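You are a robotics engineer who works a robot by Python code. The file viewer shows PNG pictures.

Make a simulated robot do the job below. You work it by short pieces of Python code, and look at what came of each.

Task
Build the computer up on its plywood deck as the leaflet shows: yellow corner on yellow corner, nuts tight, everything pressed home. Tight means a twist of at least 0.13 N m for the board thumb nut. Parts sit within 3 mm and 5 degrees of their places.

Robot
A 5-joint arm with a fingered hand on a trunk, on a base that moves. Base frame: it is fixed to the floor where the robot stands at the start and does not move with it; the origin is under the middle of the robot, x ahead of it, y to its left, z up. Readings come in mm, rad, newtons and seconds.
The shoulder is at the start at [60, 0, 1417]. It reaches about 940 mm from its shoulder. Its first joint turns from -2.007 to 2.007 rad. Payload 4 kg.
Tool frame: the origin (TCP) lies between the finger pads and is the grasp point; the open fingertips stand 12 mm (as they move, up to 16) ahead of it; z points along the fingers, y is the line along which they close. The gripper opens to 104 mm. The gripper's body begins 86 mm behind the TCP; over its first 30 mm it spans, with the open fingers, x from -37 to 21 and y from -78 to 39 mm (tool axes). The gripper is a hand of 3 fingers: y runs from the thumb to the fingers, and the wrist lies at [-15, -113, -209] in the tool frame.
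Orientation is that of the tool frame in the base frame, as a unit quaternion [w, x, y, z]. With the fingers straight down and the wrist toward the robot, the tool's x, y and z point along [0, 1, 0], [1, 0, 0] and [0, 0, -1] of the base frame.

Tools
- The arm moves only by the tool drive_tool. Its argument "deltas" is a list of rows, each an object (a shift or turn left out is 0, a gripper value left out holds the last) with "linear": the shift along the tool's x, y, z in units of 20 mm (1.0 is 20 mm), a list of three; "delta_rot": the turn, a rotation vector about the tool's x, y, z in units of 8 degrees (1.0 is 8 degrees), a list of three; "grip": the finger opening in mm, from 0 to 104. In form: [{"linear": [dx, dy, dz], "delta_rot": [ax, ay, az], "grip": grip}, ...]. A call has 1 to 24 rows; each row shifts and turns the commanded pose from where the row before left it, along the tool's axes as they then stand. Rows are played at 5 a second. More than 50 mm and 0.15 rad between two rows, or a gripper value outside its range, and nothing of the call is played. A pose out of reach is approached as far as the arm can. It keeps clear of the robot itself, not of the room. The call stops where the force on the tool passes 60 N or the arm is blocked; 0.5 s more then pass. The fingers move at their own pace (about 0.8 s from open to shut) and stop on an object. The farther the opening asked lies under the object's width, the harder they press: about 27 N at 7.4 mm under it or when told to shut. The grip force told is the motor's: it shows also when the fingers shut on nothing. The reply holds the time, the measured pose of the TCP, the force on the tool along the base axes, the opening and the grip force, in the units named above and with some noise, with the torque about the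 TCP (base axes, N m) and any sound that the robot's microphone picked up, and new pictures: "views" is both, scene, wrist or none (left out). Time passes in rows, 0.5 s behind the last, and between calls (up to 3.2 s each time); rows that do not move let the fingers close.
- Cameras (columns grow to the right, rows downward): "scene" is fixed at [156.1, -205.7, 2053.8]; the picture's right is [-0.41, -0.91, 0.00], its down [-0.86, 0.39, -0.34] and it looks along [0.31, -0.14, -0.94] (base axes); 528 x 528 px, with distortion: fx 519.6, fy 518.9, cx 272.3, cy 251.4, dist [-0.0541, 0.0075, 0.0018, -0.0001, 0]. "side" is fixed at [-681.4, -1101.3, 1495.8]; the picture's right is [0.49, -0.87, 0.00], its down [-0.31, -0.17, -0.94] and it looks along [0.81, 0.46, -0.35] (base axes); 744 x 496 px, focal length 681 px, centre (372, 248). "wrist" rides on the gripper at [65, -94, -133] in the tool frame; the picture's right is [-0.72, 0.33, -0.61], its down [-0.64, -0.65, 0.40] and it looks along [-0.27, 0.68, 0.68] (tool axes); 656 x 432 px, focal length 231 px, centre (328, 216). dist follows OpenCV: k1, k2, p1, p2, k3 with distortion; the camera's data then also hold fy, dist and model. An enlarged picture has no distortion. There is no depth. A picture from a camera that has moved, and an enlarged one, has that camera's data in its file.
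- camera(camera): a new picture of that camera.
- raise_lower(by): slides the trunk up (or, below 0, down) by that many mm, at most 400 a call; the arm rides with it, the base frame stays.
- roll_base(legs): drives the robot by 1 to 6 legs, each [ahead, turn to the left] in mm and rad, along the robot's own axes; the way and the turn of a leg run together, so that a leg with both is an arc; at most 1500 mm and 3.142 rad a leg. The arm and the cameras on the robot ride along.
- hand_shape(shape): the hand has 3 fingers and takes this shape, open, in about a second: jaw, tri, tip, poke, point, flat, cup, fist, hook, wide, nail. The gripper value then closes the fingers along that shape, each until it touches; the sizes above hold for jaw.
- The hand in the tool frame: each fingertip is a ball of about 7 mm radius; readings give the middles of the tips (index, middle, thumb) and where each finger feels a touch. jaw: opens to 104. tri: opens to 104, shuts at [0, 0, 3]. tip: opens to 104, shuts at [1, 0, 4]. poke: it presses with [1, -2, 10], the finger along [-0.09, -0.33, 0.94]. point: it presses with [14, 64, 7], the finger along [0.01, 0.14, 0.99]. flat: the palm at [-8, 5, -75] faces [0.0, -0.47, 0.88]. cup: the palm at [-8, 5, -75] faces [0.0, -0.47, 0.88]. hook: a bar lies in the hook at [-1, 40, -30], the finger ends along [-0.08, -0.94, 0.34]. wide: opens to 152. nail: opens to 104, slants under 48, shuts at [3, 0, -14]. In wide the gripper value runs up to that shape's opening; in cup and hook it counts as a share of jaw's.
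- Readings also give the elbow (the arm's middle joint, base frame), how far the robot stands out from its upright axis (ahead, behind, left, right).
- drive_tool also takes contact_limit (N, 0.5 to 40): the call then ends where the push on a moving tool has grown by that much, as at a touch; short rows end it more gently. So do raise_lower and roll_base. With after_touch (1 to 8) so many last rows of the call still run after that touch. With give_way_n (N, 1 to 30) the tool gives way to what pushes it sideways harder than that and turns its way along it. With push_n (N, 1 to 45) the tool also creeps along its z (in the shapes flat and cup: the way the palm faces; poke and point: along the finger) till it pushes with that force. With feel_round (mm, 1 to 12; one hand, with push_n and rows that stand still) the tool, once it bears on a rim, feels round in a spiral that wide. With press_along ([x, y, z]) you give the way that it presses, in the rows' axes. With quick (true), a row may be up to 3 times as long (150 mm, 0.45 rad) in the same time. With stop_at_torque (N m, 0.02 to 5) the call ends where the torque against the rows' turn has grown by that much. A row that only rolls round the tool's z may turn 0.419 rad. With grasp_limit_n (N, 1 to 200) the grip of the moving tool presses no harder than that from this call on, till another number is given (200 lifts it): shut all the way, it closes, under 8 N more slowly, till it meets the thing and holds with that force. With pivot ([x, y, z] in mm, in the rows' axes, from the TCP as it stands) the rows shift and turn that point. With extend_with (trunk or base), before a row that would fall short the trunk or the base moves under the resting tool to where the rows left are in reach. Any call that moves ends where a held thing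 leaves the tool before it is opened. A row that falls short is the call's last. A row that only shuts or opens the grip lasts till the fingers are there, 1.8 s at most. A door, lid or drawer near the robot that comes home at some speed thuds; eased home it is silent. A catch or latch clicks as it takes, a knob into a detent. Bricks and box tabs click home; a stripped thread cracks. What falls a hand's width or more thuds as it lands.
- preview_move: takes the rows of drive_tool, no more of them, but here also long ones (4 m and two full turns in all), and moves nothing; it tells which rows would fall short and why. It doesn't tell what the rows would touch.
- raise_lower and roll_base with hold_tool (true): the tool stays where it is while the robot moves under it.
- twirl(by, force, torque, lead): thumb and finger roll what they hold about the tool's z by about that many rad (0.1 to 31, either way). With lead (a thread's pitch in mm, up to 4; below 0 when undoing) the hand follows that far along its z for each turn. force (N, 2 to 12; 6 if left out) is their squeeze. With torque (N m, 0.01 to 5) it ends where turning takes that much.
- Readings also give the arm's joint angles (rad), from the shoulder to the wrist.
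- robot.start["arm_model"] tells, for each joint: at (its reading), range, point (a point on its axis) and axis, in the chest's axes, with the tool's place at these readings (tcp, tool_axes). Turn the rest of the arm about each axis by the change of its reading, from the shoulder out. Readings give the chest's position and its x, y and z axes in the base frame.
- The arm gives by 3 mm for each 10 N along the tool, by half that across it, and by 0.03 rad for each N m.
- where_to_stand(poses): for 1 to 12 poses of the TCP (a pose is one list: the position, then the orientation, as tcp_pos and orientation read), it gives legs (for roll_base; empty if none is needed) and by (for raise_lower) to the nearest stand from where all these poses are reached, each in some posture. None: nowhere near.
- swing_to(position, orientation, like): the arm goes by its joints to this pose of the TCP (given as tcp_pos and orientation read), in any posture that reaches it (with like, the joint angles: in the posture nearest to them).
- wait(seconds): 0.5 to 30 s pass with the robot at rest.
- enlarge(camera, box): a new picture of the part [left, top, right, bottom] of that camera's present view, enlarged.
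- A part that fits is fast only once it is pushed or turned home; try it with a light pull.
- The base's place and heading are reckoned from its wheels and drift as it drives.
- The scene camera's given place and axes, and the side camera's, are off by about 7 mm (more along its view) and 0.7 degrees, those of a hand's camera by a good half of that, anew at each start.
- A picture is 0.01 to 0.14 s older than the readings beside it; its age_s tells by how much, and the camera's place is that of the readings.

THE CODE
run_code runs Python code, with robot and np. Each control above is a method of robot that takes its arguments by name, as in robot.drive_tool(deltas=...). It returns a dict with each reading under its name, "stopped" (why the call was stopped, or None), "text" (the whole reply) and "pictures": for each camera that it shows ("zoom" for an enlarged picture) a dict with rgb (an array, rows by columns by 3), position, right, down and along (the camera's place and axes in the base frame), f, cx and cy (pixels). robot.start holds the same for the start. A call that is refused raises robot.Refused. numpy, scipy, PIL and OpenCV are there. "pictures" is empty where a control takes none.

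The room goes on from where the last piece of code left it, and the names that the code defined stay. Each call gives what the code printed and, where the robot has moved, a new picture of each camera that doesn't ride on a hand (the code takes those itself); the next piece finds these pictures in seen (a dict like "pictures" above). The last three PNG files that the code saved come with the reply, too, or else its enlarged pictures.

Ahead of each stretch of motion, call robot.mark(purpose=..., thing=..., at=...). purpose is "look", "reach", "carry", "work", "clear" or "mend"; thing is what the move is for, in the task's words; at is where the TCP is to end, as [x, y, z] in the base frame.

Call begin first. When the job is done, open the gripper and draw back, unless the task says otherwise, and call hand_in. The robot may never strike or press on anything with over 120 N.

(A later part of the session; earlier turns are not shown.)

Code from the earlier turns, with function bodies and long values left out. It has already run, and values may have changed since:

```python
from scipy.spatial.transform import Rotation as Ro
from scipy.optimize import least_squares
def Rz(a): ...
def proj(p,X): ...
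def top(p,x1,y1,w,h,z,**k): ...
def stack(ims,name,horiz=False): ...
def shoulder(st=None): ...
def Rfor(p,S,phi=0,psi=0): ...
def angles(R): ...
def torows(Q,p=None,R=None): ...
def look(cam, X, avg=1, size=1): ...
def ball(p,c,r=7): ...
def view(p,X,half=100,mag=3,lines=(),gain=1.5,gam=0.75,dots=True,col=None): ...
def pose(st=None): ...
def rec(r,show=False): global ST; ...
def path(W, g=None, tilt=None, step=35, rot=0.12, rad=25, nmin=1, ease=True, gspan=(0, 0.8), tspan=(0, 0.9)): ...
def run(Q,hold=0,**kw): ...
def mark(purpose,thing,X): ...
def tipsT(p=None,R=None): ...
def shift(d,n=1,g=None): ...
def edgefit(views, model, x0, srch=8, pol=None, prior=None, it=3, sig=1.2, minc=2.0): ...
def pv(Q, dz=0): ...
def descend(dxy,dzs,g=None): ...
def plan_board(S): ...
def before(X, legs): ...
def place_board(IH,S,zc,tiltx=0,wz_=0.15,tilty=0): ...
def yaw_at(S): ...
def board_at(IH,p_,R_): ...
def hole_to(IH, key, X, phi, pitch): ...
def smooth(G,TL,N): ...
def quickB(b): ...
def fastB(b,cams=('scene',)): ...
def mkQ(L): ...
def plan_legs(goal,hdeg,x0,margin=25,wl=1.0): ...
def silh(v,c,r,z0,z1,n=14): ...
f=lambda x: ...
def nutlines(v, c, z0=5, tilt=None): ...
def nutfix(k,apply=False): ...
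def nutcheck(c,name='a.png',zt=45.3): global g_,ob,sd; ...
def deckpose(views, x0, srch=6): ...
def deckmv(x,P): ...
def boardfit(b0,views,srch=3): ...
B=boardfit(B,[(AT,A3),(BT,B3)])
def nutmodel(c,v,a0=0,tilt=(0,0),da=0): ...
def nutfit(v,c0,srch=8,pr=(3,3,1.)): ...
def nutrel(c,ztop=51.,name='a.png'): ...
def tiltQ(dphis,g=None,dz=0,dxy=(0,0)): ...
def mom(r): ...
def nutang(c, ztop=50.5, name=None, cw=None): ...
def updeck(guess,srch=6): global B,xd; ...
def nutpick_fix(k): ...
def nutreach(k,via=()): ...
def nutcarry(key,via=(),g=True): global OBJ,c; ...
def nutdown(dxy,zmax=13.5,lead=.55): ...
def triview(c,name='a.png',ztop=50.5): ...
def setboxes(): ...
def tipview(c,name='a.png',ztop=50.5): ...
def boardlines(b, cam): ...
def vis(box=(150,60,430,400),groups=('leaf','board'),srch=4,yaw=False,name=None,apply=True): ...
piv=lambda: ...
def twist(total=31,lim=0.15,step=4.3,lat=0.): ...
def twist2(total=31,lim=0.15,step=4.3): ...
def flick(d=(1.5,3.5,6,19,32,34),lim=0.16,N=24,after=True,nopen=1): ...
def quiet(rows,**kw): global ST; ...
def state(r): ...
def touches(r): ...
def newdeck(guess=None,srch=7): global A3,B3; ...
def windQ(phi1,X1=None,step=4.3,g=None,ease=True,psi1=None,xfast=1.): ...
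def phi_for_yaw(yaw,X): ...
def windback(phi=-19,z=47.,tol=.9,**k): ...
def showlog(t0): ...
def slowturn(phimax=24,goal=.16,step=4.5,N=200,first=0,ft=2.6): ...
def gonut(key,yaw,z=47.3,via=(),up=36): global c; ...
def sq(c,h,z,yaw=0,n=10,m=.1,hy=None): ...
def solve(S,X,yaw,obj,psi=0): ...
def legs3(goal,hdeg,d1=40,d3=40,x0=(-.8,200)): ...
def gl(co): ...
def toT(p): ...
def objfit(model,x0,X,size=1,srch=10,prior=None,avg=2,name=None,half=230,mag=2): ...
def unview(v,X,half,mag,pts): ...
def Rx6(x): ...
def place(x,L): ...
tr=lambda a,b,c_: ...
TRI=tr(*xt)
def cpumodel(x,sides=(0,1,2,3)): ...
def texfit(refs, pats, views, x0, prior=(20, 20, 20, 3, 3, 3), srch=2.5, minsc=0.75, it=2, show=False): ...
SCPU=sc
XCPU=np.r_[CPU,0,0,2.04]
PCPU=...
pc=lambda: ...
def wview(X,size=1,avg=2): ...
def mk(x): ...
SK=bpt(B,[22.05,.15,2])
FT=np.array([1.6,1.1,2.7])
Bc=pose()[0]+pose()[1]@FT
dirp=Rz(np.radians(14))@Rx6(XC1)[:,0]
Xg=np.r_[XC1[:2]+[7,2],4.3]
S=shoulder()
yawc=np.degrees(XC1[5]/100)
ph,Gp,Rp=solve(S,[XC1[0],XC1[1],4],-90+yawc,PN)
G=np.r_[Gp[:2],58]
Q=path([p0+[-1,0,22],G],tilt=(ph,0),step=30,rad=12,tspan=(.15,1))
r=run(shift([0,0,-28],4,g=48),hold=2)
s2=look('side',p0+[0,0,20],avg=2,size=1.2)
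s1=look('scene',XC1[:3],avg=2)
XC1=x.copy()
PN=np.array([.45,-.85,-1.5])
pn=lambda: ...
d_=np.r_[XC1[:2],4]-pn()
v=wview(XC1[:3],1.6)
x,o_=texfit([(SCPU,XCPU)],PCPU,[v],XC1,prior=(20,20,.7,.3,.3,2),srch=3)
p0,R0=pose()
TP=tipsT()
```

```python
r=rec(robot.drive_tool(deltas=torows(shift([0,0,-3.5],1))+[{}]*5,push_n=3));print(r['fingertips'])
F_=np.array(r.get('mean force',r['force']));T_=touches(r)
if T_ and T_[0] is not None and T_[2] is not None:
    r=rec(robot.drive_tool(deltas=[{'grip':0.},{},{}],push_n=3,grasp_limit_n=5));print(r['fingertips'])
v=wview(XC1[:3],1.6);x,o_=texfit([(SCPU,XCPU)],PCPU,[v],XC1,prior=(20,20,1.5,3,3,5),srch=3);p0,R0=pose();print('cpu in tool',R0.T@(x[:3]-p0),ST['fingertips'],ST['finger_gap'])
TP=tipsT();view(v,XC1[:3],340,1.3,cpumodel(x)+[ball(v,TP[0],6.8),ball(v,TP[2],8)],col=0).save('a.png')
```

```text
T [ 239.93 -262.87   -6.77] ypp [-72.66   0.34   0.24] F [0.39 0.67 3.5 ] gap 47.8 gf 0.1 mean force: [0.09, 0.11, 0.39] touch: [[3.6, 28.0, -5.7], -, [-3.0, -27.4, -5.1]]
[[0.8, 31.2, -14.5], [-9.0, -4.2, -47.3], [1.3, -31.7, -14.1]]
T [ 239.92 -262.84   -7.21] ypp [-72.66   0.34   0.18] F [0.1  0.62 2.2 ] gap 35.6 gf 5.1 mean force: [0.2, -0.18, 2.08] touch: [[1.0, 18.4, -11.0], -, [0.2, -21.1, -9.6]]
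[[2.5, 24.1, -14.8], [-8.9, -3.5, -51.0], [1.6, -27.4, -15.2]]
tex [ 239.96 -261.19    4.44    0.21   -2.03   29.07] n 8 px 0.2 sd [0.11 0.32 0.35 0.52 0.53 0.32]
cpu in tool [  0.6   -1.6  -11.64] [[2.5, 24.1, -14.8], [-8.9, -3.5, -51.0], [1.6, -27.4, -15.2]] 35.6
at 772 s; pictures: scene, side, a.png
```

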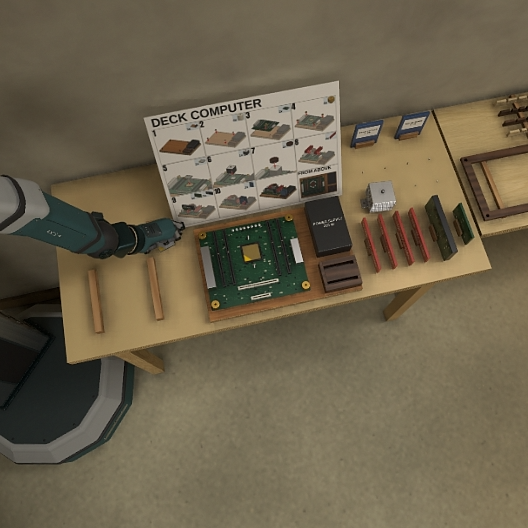

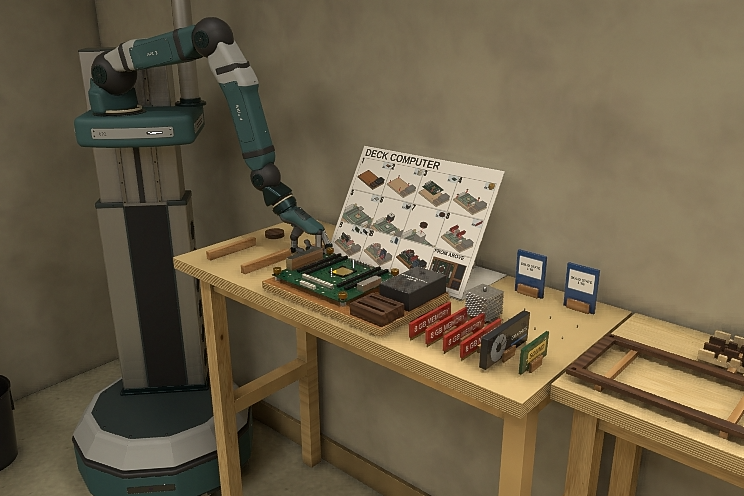

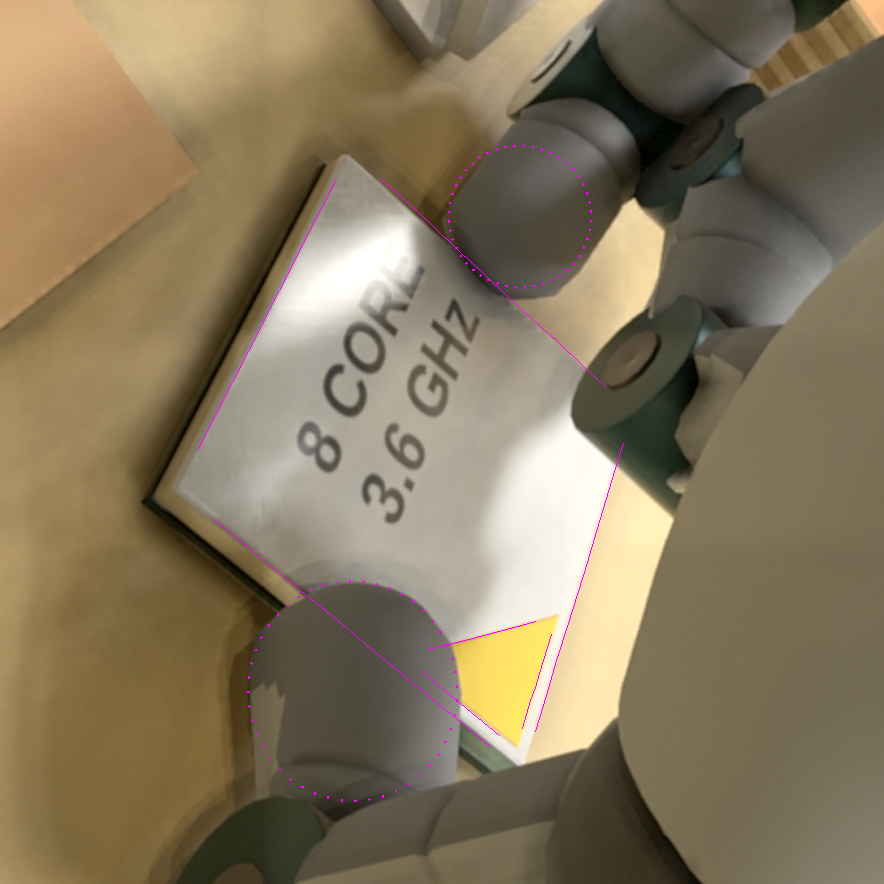

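```python
r=run(shift([0,0,9],2),hold=2);print(r['fingertips'])
def cpulook(guess,name=None,prior=(3,3,3,8,8,5)):
    p0,R0=pose();xg=np.r_[p0+R0@guess,0,0,(angles(R0)[0]+np.pi/2)*100];v=wview(xg[:3],1.6)
    x,o_=texfit([(SCPU,XCPU)],PCPU,[v],xg,prior=prior,srch=3.5);print('cpu in tool',R0.T@(x[:3]-p0),'tilt',np.degrees(x[3:5]/100),'yaw',np.degrees(x[5]/100),ST['fingertips'],ST['finger_gap'])
    TP=tipsT();im=view(v,x[:3],340,1.3,cpumodel(x)+[ball(v,TP[0],6.8),ball(v,TP[2],8)],col=0)
    if name: im.save(name)
    return x,v,im
x,v,im1=cpulook(np.array([.6,-1.6,-10.]))
r=rec(robot.wait(seconds=1.5));x,v,im2=cpulook(np.array([.6,-1.6,-10.]));stack([im1,im2],'a.png',True)
```

```text
T [ 239.71 -262.19    0.51] ypp [-72.66   0.34   0.24] F [-0.15  0.28 -0.8 ] gap 34.9 gf 4.3 mean force: [-0.05, -0.24, -0.66] touch: [[-2.4, 19.4, -7.9], -, [-2.6, -20.3, -7.4]]
[[2.5, 24.1, -14.8], [-9.2, -3.4, -56.5], [1.0, -26.5, -15.4]]
tex [ 240.   -262.32    9.39   -1.61   18.24   28.91] n 10 px 0.13 sd [0.13 0.48 0.51 0.69 0.8  0.34]
cpu in tool [ 0.29  0.17 -8.88] tilt [-0.92 10.45] yaw 16.56435234772311 [[2.5, 24.1, -14.8], [-9.2, -3.4, -56.5], [1.0, -26.5, -15.4]] 34.9
T [ 239.71 -262.19    0.51] ypp [-72.66   0.34   0.24] F [ 0.46  0.89 -0.6 ] gap 34.8 gf 5.0 mean force: [0.05, 0.03, -0.46] touch: [[-3.2, 19.7, -7.9], -, [-1.9, -19.7, -5.9]]
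tex [ 240.01 -262.32    9.4    -1.58   18.29   28.88] n 10 px 0.14 sd [0.13 0.48 0.51 0.69 0.8  0.34]
cpu in tool [ 0.3   0.17 -8.88] tilt [-0.91 10.48] yaw 16.547752130922415 [[2.5, 24.1, -14.8], [-9.2, -3.4, -56.5], [1.0, -26.5, -15.4]] 34.8
at 774 s; pictures: scene, side, a.png
```

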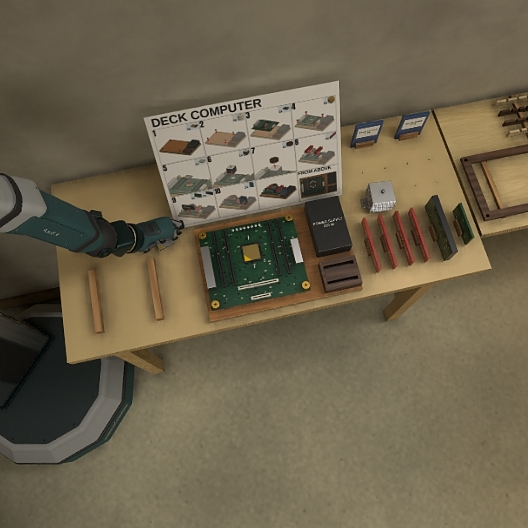

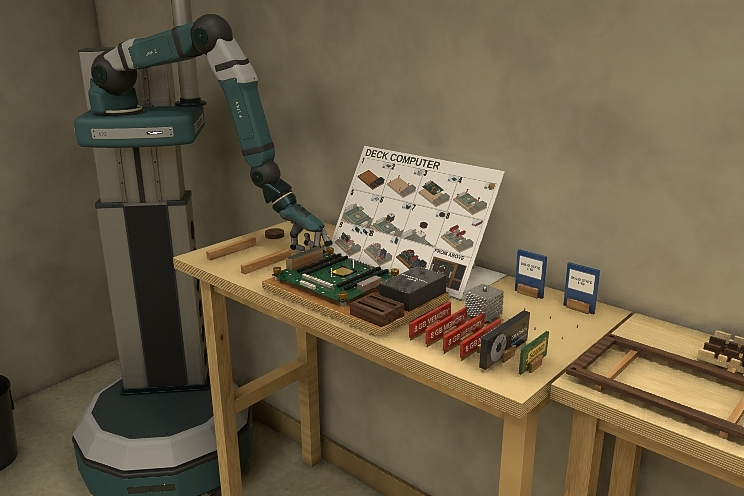

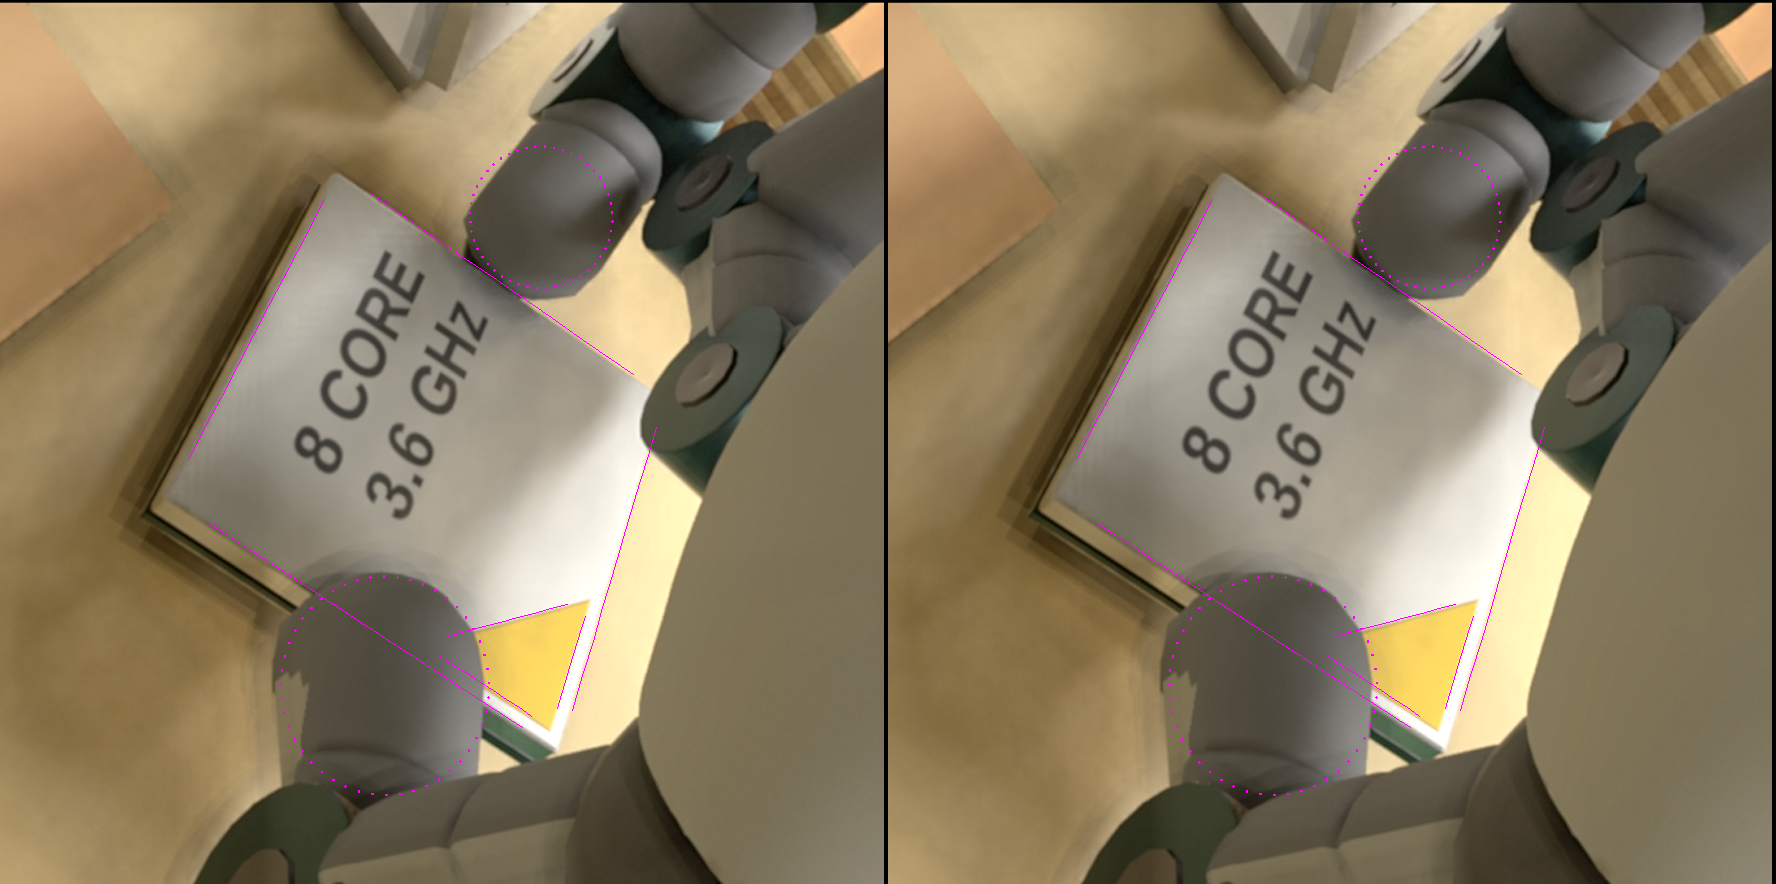

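```python
r=run(shift([0,0,8],2),hold=2);print(r['fingertips'])
def cpulook(xt,name=None,prior=(3,3,3,12,12,5),srch=3.5):
    p0,R0=pose();Rc=R0@xt[1];xg=np.r_[p0+R0@xt[0],Ro.from_matrix(Rc).as_rotvec()*100];v=wview(xg[:3],1.6)
    x,o_=texfit([(SCPU,XCPU)],PCPU,[v],xg,prior=prior,srch=srch);xt=(R0.T@(x[:3]-p0),R0.T@Rx6(x));print('cpu in tool',xt[0],'yaw/pitch/roll',Ro.from_matrix(Rx6(x)).as_euler('ZYX',degrees=True),ST['fingertips'],ST['finger_gap'])
    TP=tipsT();im=view(v,x[:3],340,1.3,cpumodel(x)+[ball(v,TP[0],6.8),ball(v,TP[2],8)],col=0)
    if name: im.save(name)
    return xt,x,v,im
XT=(np.array([.3,.17,-8.88]),pose()[1].T@Rx6(x))
XT2,x,v,im=cpulook(XT,'a.png')
```

```text
T [ 239.75 -262.31    9.01] ypp [-72.66   0.34   0.18] F [-0.95 -0.36  0.2 ] gap 34.8 gf 4.7 mean force: [0.1, 0.15, -0.38] touch: [[-3.1, 19.6, -7.6], -, [-2.1, -20.5, -6.9]]
[[2.5, 24.1, -14.8], [-9.2, -3.4, -56.5], [1.0, -26.5, -15.4]]
tex [ 240.09 -262.33   18.01   -1.6    19.16   28.81] n 10 px 0.15 sd [0.13 0.49 0.52 0.7  0.81 0.34]
cpu in tool [ 0.37  0.09 -9.  ] yaw/pitch/roll [16.62 10.96  0.68] [[2.5, 24.1, -14.8], [-9.2, -3.4, -56.5], [1.0, -26.5, -15.4]] 34.8
at 775 s; pictures: scene, side, a.png
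```

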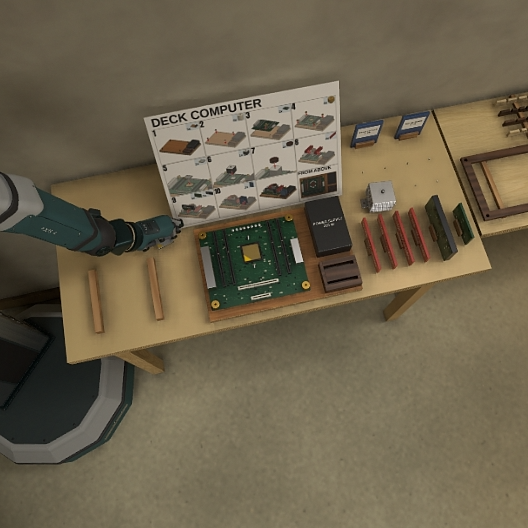

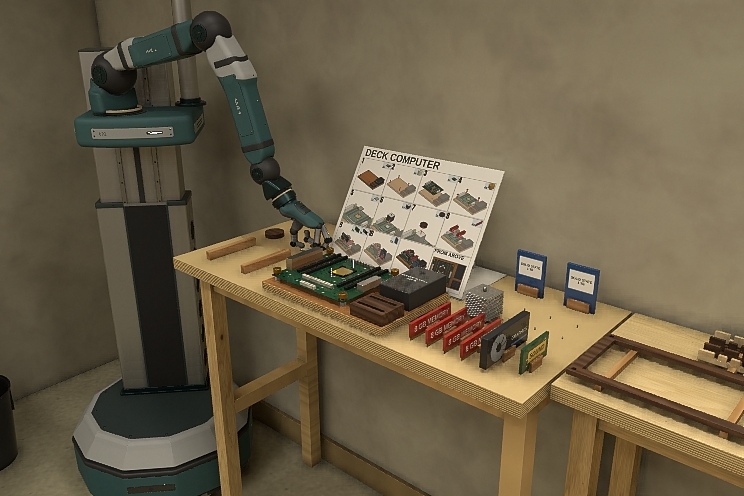

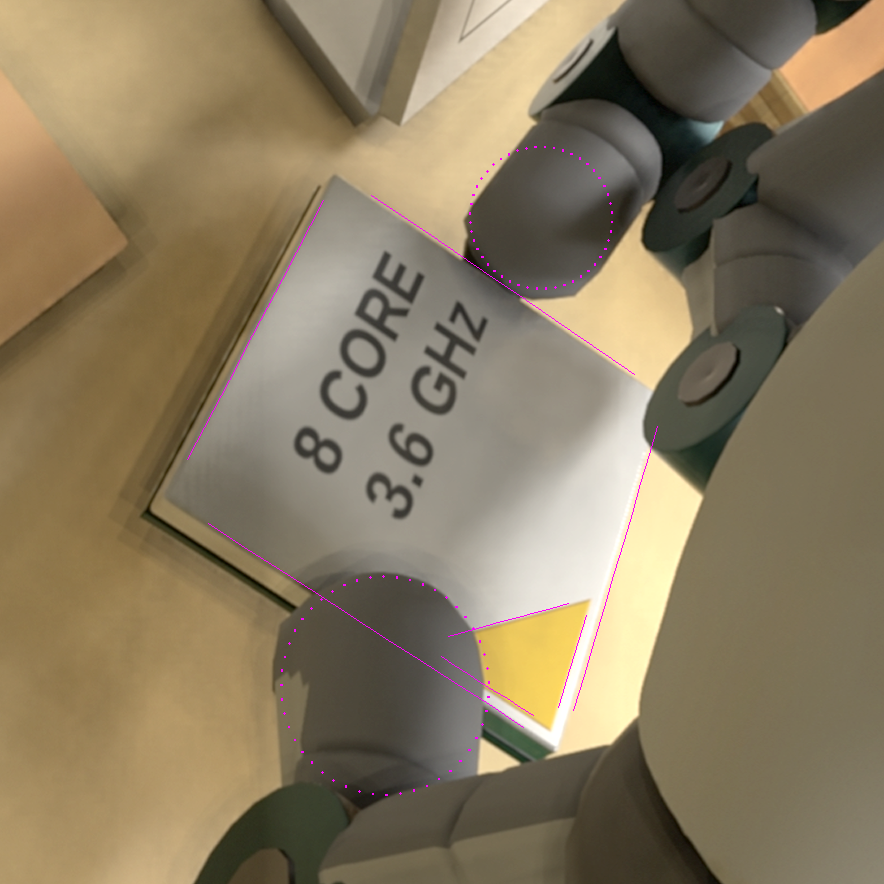

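```python
XT=XT2;p0,R0=pose();S=shoulder()
def solve_obj(S,X,yaw,xt,psi=0,lo=-.6,hi=.6,axis=1):
    # tilt so that the held thing's own y axis has the wanted yaw
    def tc(ph):
        p_=np.array(X,float)
        for i in range(5): p_=np.array(X,float)-Rfor(p_,S,ph,psi)@xt[0]
        return p_
    def f(ph):
        a_=(Rfor(tc(ph),S,ph,psi)@xt[1])[:,axis];return (np.arctan2(a_[1],a_[0])-np.radians(yaw+90*axis)+np.pi)%(2*np.pi)-np.pi
    from scipy.optimize import brentq
    ph=brentq(f,lo,hi);p_=tc(ph);return ph,p_,Rfor(p_,S,ph,psi)
ph2,G2,R2=solve_obj(S,SK+[0,0,4.3],B[5],XT);print(np.degrees(ph2),G2,Ro.from_matrix(R2@XT[1]).as_euler('ZYX',degrees=True))
mark('carry','processor',G2)
Q=path([np.r_[p0[:2],76],np.r_[G2[:2],76],G2+[0,0,12]],tilt=(ph2,0),step=19,rad=26,tspan=(.2,.85));print(len(Q),pv(Q));print(np.array([q_[0] for q_ in Q]).round())
r=run(Q,hold=1);print(ST['fingertips'])
q=vis((100,0,560,432),srch=4,name='w.png')
XT2,x,v,im=cpulook(XT,'a.png');print(x[:3]-SK)
```

```text
4.616223264099603 [ 154.21 -461.59   32.9 ] [-0.45  6.68  0.55]
18 every row is in reach
[[ 240. -262.   19.]
 [ 240. -262.   37.]
 [ 240. -263.   54.]
 [ 237. -269.   70.]
 [ 230. -284.   76.]
 [ 223. -301.   76.]
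 [ 216. -317.   76.]
 [ 209. -333.   76.]
 [ 202. -350.   76.]
 [ 195. -366.   76.]
 [ 188. -383.   76.]
 [ 181. -399.   76.]
 [ 174. -415.   76.]
 [ 167. -432.   76.]
 [ 160. -448.   75.]
 [ 155. -460.   64.]
 [ 154. -462.   51.]
 [ 154. -462.   45.]]
T [ 153.85 -462.69   46.01] ypp [-89.5    4.45   0.12] F [ 0.   -0.61 -1.1 ] gap 34.8 gf 5.0 touch: [[-3.6, 19.9, -8.0], -, [-2.0, -19.9, -7.6]]
[[2.5, 24.1, -14.8], [-9.2, -3.4, -56.5], [1.0, -26.5, -15.4]]
n 60 inl 60 med px 0.38 sd [0.17 0.06 0.1 ] [0.02 0.05 0.02]
moved [-0.22 -0.01  0.41] [ 0.04 -0.12 -0.05] S [ 51.9  268.24 442.32]
tex [ 152.91 -464.11   52.87   -0.96   28.57   -0.4 ] n 10 px 0.52 sd [0.17 0.31 0.4  0.62 1.05 0.41]
cpu in tool [-0.23  1.4  -6.49] yaw/pitch/roll [-0.31 16.37 -0.6 ] [[2.5, 24.1, -14.8], [-9.2, -3.4, -56.5], [1.0, -26.5, -15.4]] 34.8
[-0.94 -2.43 15.27]
at 779 s; pictures: scene, side, w.png, a.png
```

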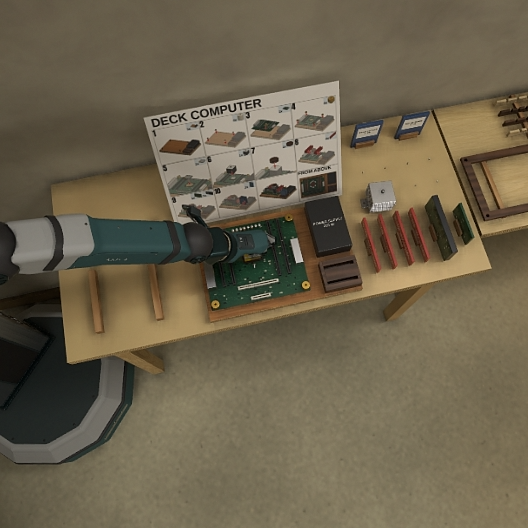

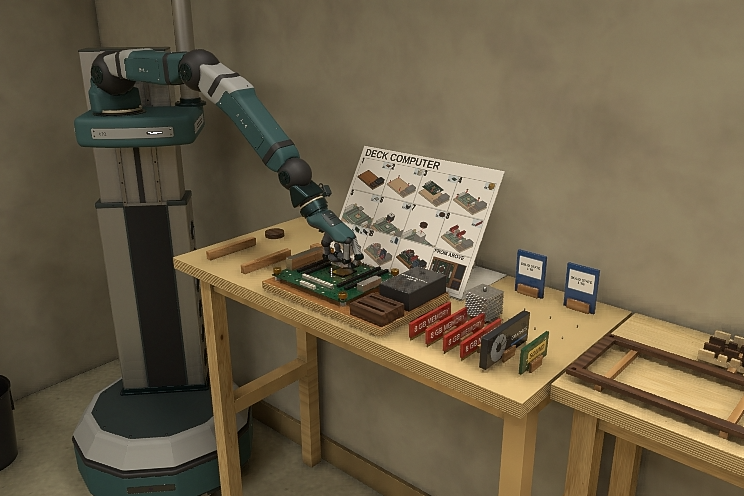

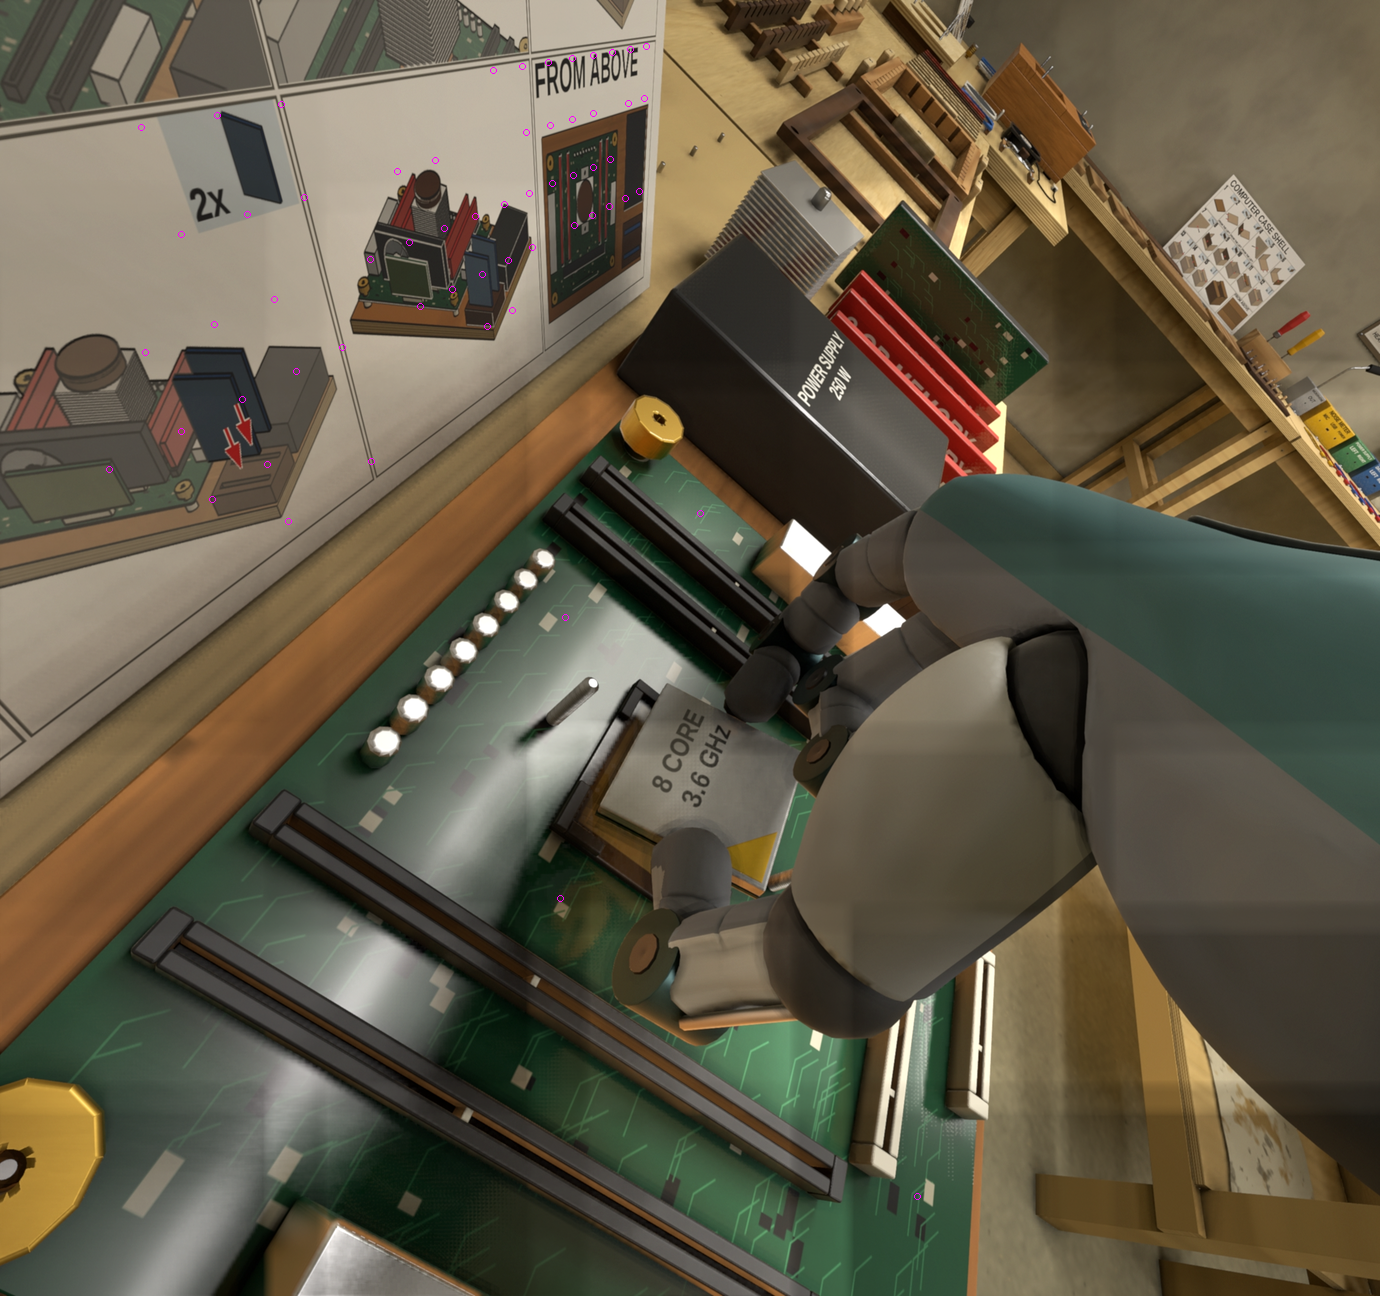

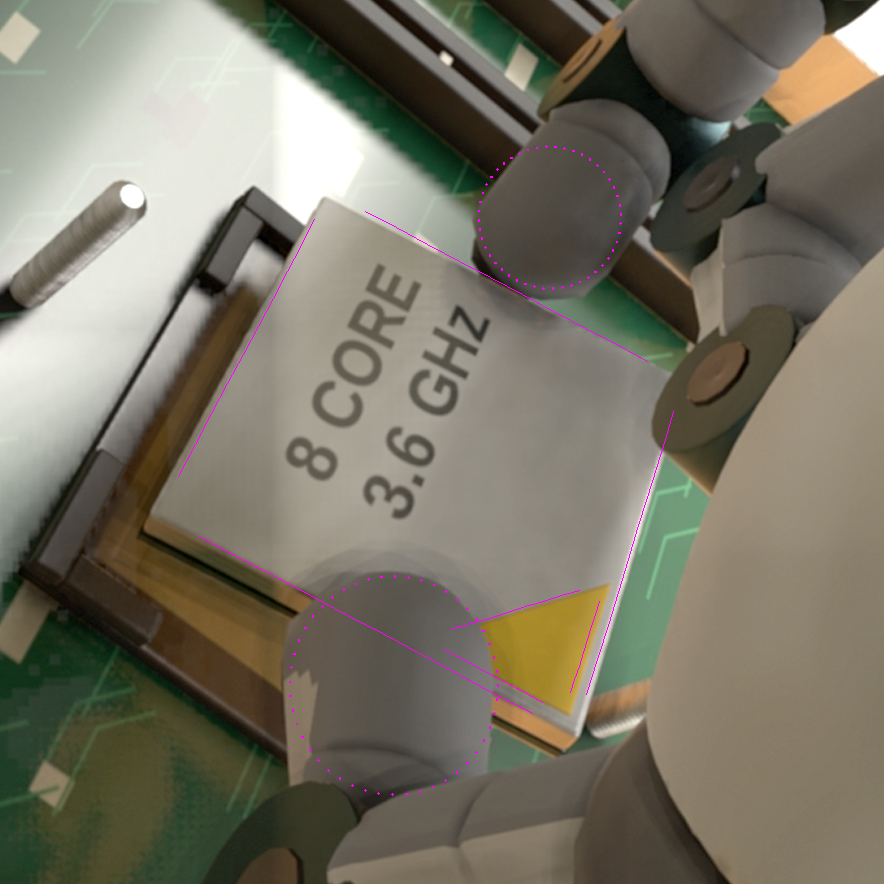

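```python
s1=look('scene',SK+[0,0,10],avg=3);s2=look('side',SK+[0,0,10],avg=3)
def sockmodel(): return sq(SK,18.84,37.6,np.radians(B[5]))
def cpubox(x): return [place(x,L) for L in sq([0,0],19.72,0)+sq([0,0],20,-4.3)]
def showcpu(x,name='a.png'):
    stack([view(s1,SK+[0,0,8],90,3.6,cpubox(x)+TRIx(x),col=0),view(s2,SK+[0,0,8],90,3.6,cpubox(x),col=0),view(v,x[:3],250,1.3,cpubox(x),col=0)],name,True)
TRIx=lambda x:[place(x,L) for L in TRI]
x3,o_=texfit([(SCPU,XCPU)],PCPU,[v,s1,s2],x,prior=(3,3,3,12,12,5),srch=3);print([(o[0],o[3].__round__(2)) for o in o_])
print(x3[:3]-SK,pose()[1].T@(x3[:3]-pose()[0]));showcpu(x3)
```

```text
tex [ 152.93 -464.07   52.93   -0.9    28.7    -0.41] n 10 px 0.52 sd [0.17 0.29 0.38 0.61 1.02 0.41]
[(0, 0.97), (0, 0.98), (0, 0.98), (0, 0.98), (0, 0.96), (0, 0.95), (0, 0.95), (0, 0.91), (0, 0.96), (0, 0.93)]
[-0.92 -2.39 15.33] [-0.21  1.36 -6.54]
at 779 s; pictures: a.png
```

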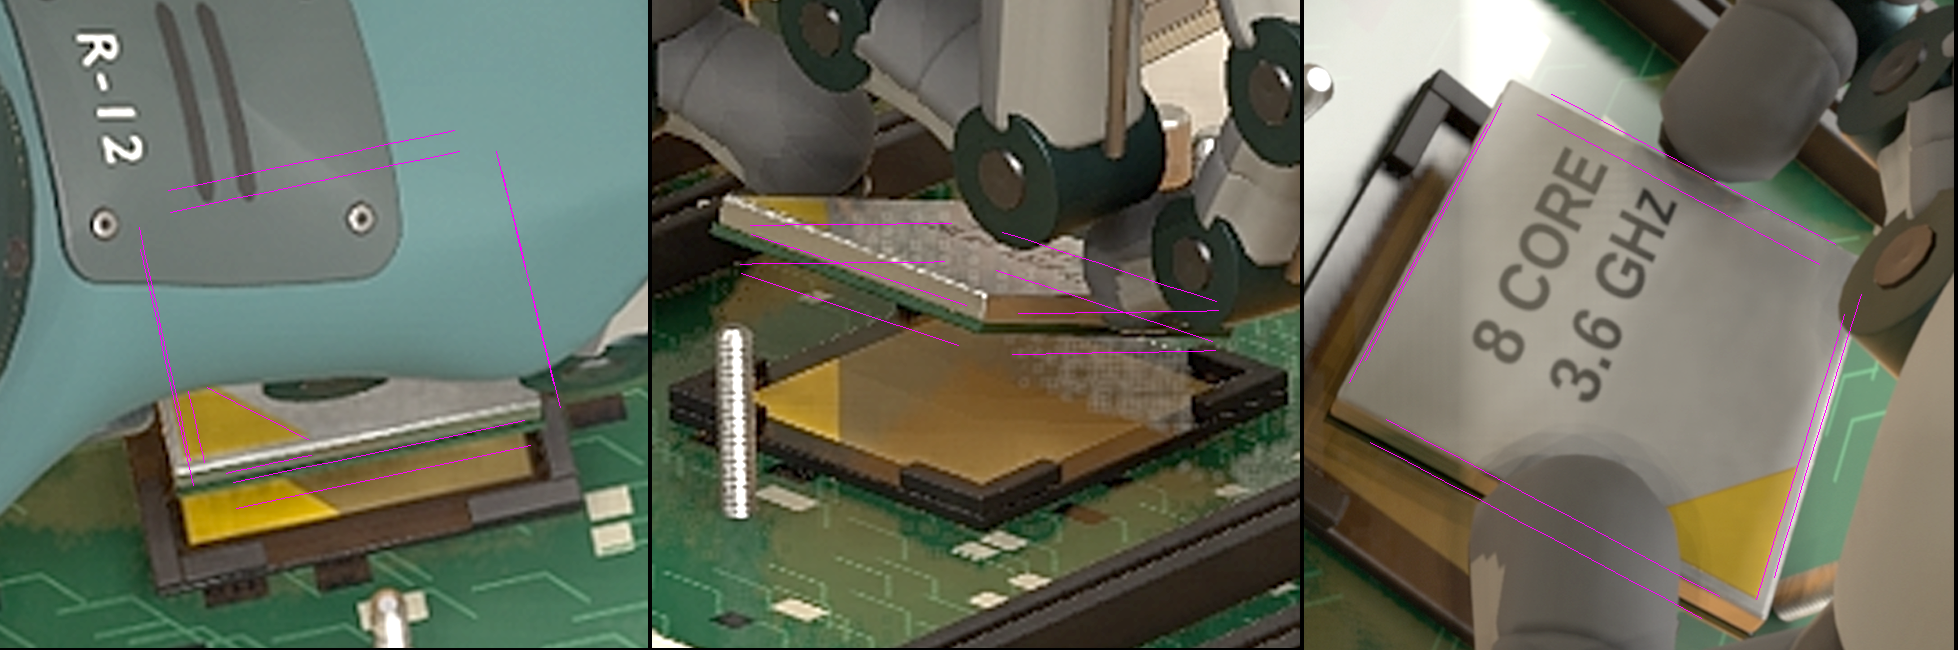

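```python
h=19.7;FLt,FRt,BRt,BLt=(-h,h,0),(-h,-h,0),(h,-h,0),(h,h,0);FLb,FRb,BRb=(-20,20,-4.3),(-20,-20,-4.3),(20,-20,-4.3)
ob3=[(s1,[FLt,FRt],unview(s1,SK+[0,0,8],90,3.6,[(178,468),(541,397)])),(s2,[FLt,FRt,FLb,FRb,BRb],unview(s2,SK+[0,0,8],90,3.6,[(70,197),(335,296),(60,236),(331,331),(580,335)])),(v,[BRt,BLt,FLt],unview(v,x3[:3],250,1.3,[(207,81),(34,393),(461,616)]))]
s_=least_squares(lambda x:np.concatenate([(proj(a_,place(x,b_))-c_).ravel() for a_,b_,c_ in ob3]),x3);print(s_.x,s_.fun.round(1))
def cpuedges(x,vi):
    E=sq([0,0],19.72,0,n=12);Gb=sq([0,0],20,-4.3,n=12)   # right, back, left, front
    L=[[E[3],Gb[3],E[2][-3:]],[Gb[3],Gb[0][:6],E[2][-6:]],[E[1],E[0][-4:],E[0][:3],E[3][:7],TRI[1],TRI[2][-4:]]][vi]
    return [place(x,l_) for l_ in L]
x4,inf=edgefit([s1,s2,v],cpuedges,s_.x,srch=2.5);print(x4,inf,x4[:3]-SK,pose()[1].T@(x4[:3]-pose()[0]),Ro.from_matrix(Rx6(x4)).as_euler('ZYX',degrees=True))
for nm,vv in (('scene',s1),('side',s2),('wrist',v)):
    e_=sq(SK,18.84,37.6,np.radians(B[5]))
    print(nm,edgefit([vv],lambda x,vi:[l_+[x[0],x[1],0] for l_ in ([e_[3],e_[2][-2:],e_[0][:2]] if nm=='scene' else [e_[3],e_[0][:7]] if nm=='side' else [e_[1][2:],e_[2][:4]])],[0,0],srch=3))
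showcpu(x4)
```

```text
[ 154.   -462.71   54.65    2.69   31.63   -1.66] [ 0.3  0.7  1.   1.7  1.  -1.3  0.4 -0.6  0.2 -1.6 -0.9  0.9  0.3  1.8 -0.3 -1.9 -0.1  0.8 -0.1  0.7]
[ 153.99 -462.46   54.72    1.74   30.46   -0.19] (62, 51, 0.46) [ 0.14 -0.78 17.12] [ 1.   -0.25 -8.25] [ 0.05 17.45  1.01]
scene (array([0.04, 0.09]), (13, 13, 0.22))
side (array([-0.27, -0.27]), (17, 12, 0.26))
wrist (array([-0.06, -0.04]), (12, 12, 0.19))
at 779 s; pictures: a.png
```

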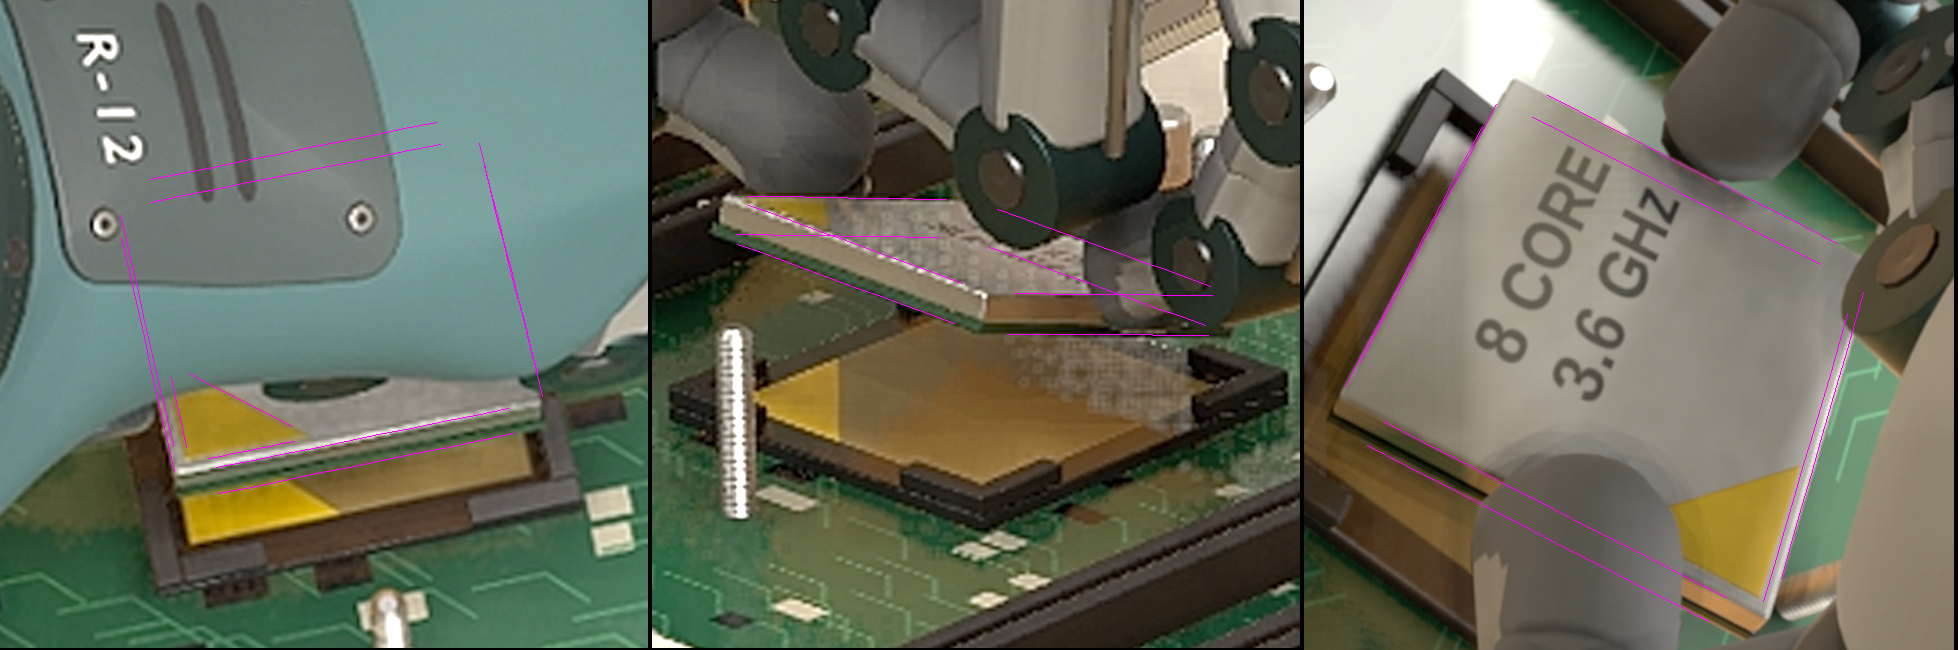

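```python
def cpubox(x): return [place(x,L) for L in sq([0,0],19.72,0)+sq([0,0],20,-4.05)]
def cpuedges(x,vi):
    E=sq([0,0],19.72,0,n=12);Gb=sq([0,0],20,-4.05,n=12)   # right, back, left, front
    L=[[E[3],Gb[3],E[2][-3:]],[Gb[3],Gb[0][:6],E[2][-6:]],[E[1],E[0][-4:],E[0][:3],E[3][:7],TRI[1],TRI[2][-4:]]][vi]
    return [place(x,l_) for l_ in L]
XT=(pose()[1].T@(x4[:3]-pose()[0]),pose()[1].T@Rx6(x4))
def cpu3(srch=3):
    global s1,s2,v,XT,x4
    q=vis((100,0,560,432),srch=3);p0,R0=pose();xg=np.r_[p0+R0@XT[0],Ro.from_matrix(R0@XT[1]).as_rotvec()*100]
    s1=look('scene',SK+[0,0,8],avg=3);s2=look('side',SK+[0,0,8],avg=3);v=wview(xg[:3],1.6)
    x4,inf=edgefit([s1,s2,v],cpuedges,xg,srch=srch);XT=(R0.T@(x4[:3]-p0),R0.T@Rx6(x4))
    print(inf,'off',x4[:3]-SK,'in tool',XT[0],'ypr',Ro.from_matrix(Rx6(x4)).as_euler('ZYX',degrees=True))
    Rb=Rz(np.radians(B[5]));print('bottom corners',(place(x4,[(20,20,-4.05),(20,-20,-4.05),(-20,20,-4.05),(-20,-20,-4.05)])-SK)@Rb);showcpu(x4)
r=run(descend([.3,.8],[2.2,4.0]),hold=1);cpu3()
```

```text
T [ 154.39 -462.18   42.35] ypp [-89.53   4.52   0.07] F [ 1.04 -0.13  0.2 ] gap 34.8 gf 4.4 touch: [[-3.6, 20.1, -8.1], -, [-1.9, -19.8, -7.1]]
n 57 inl 57 med px 0.35 sd [0.16 0.06 0.1 ] [0.02 0.05 0.02]
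moved [-0.38  0.05 -0.4 ] [-0.03 -0.05  0.01] S [ 51.57 268.3  441.92]
(60, 49, 0.45) off [ 0.61 -0.03 12.84] in tool [ 1.12 -0.42 -8.43] ypr [-0.07 17.79  1.03]
bottom corners [[ 18.37  20.18   3.22]
 [ 18.46 -19.81   2.53]
 [-19.72  19.89  15.44]
 [-19.62 -20.11  14.75]]
at 780 s; pictures: scene, side, a.png
```

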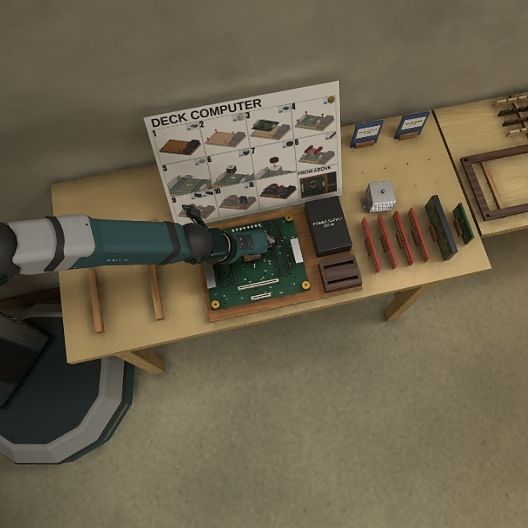

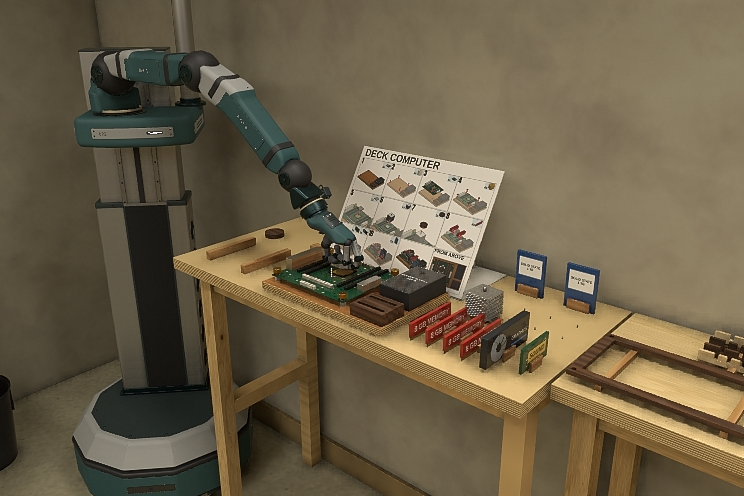

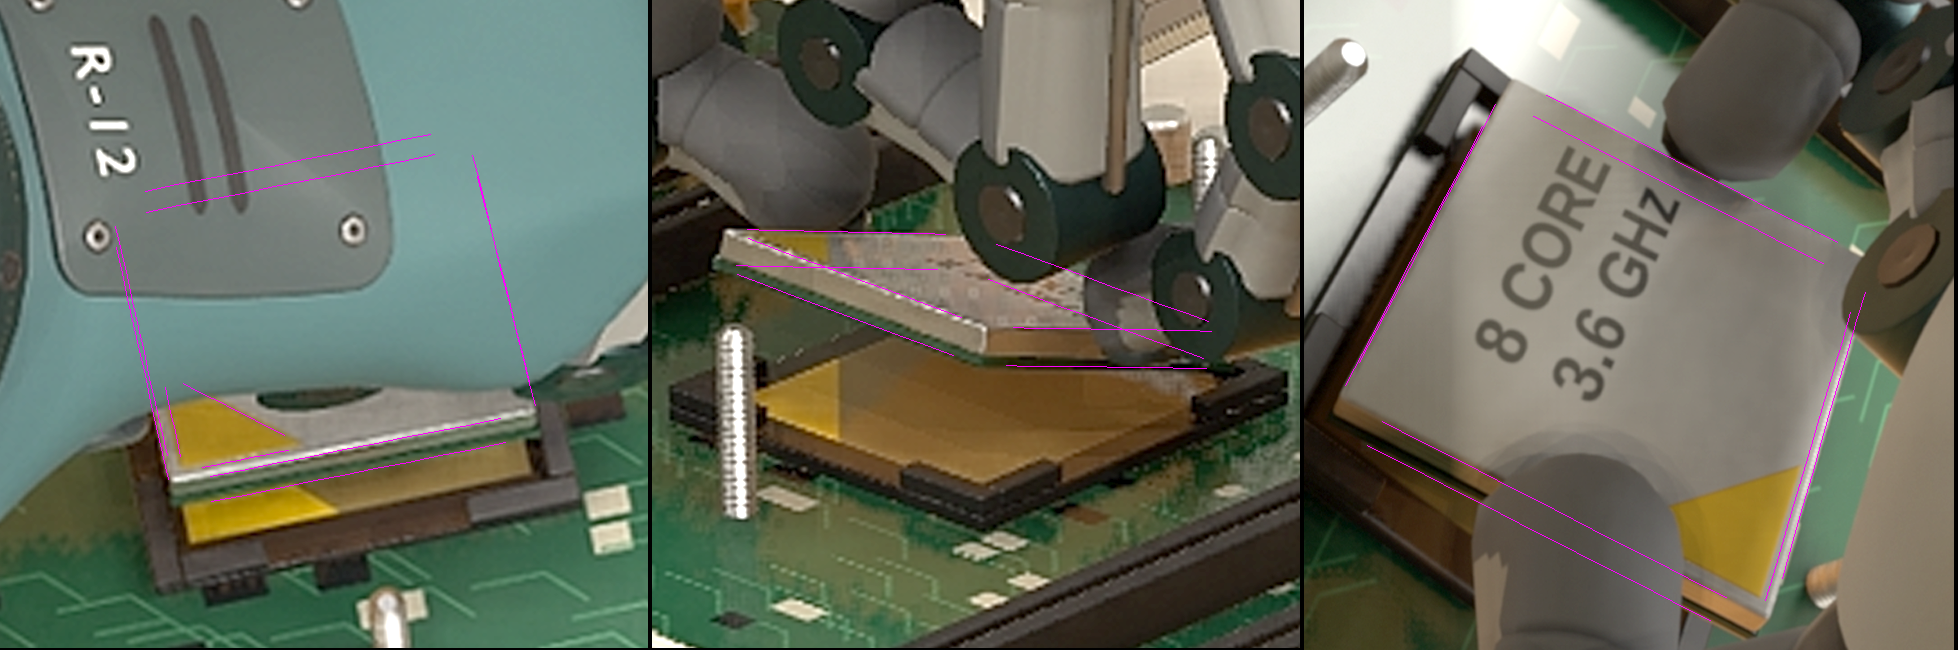

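```python
r=run(descend([0,0],[2,4,6,8,9.6]),hold=1,contact_limit=2.5)
p0,R0=pose();piv_=p0+R0@[-2.8,0,-7.6]
xg=np.r_[piv_+[3.3,0,2],0,3,-.3];XT=(R0.T@(xg[:3]-p0),R0.T@Rx6(xg));cpu3(5)
```

```text
T [ 153.89 -462.12   33.03] ypp [-89.54   4.53   0.02] F [-1.    1.15  1.6 ] gap 34.4 gf 5.0 touch: [[-1.2, 20.2, -7.9], -, [-2.7, -19.7, -7.6]]
n 49 inl 49 med px 0.44 sd [0.17 0.06 0.11] [0.03 0.06 0.02]
moved [0.32 0.2  0.08] [ 0.   -0.14 -0.01] S [ 51.82 268.9  442.  ]
(62, 47, 0.38) off [0.35 0.2  4.53] in tool [ 0.69 -0.44 -9.  ] ypr [-0.75  0.46  0.79]
bottom corners [[ 20.39  20.18   0.6 ]
 [ 20.23 -19.82   0.04]
 [-19.6   20.34   0.92]
 [-19.77 -19.66   0.37]]
at 781 s; pictures: scene, side, a.png
```

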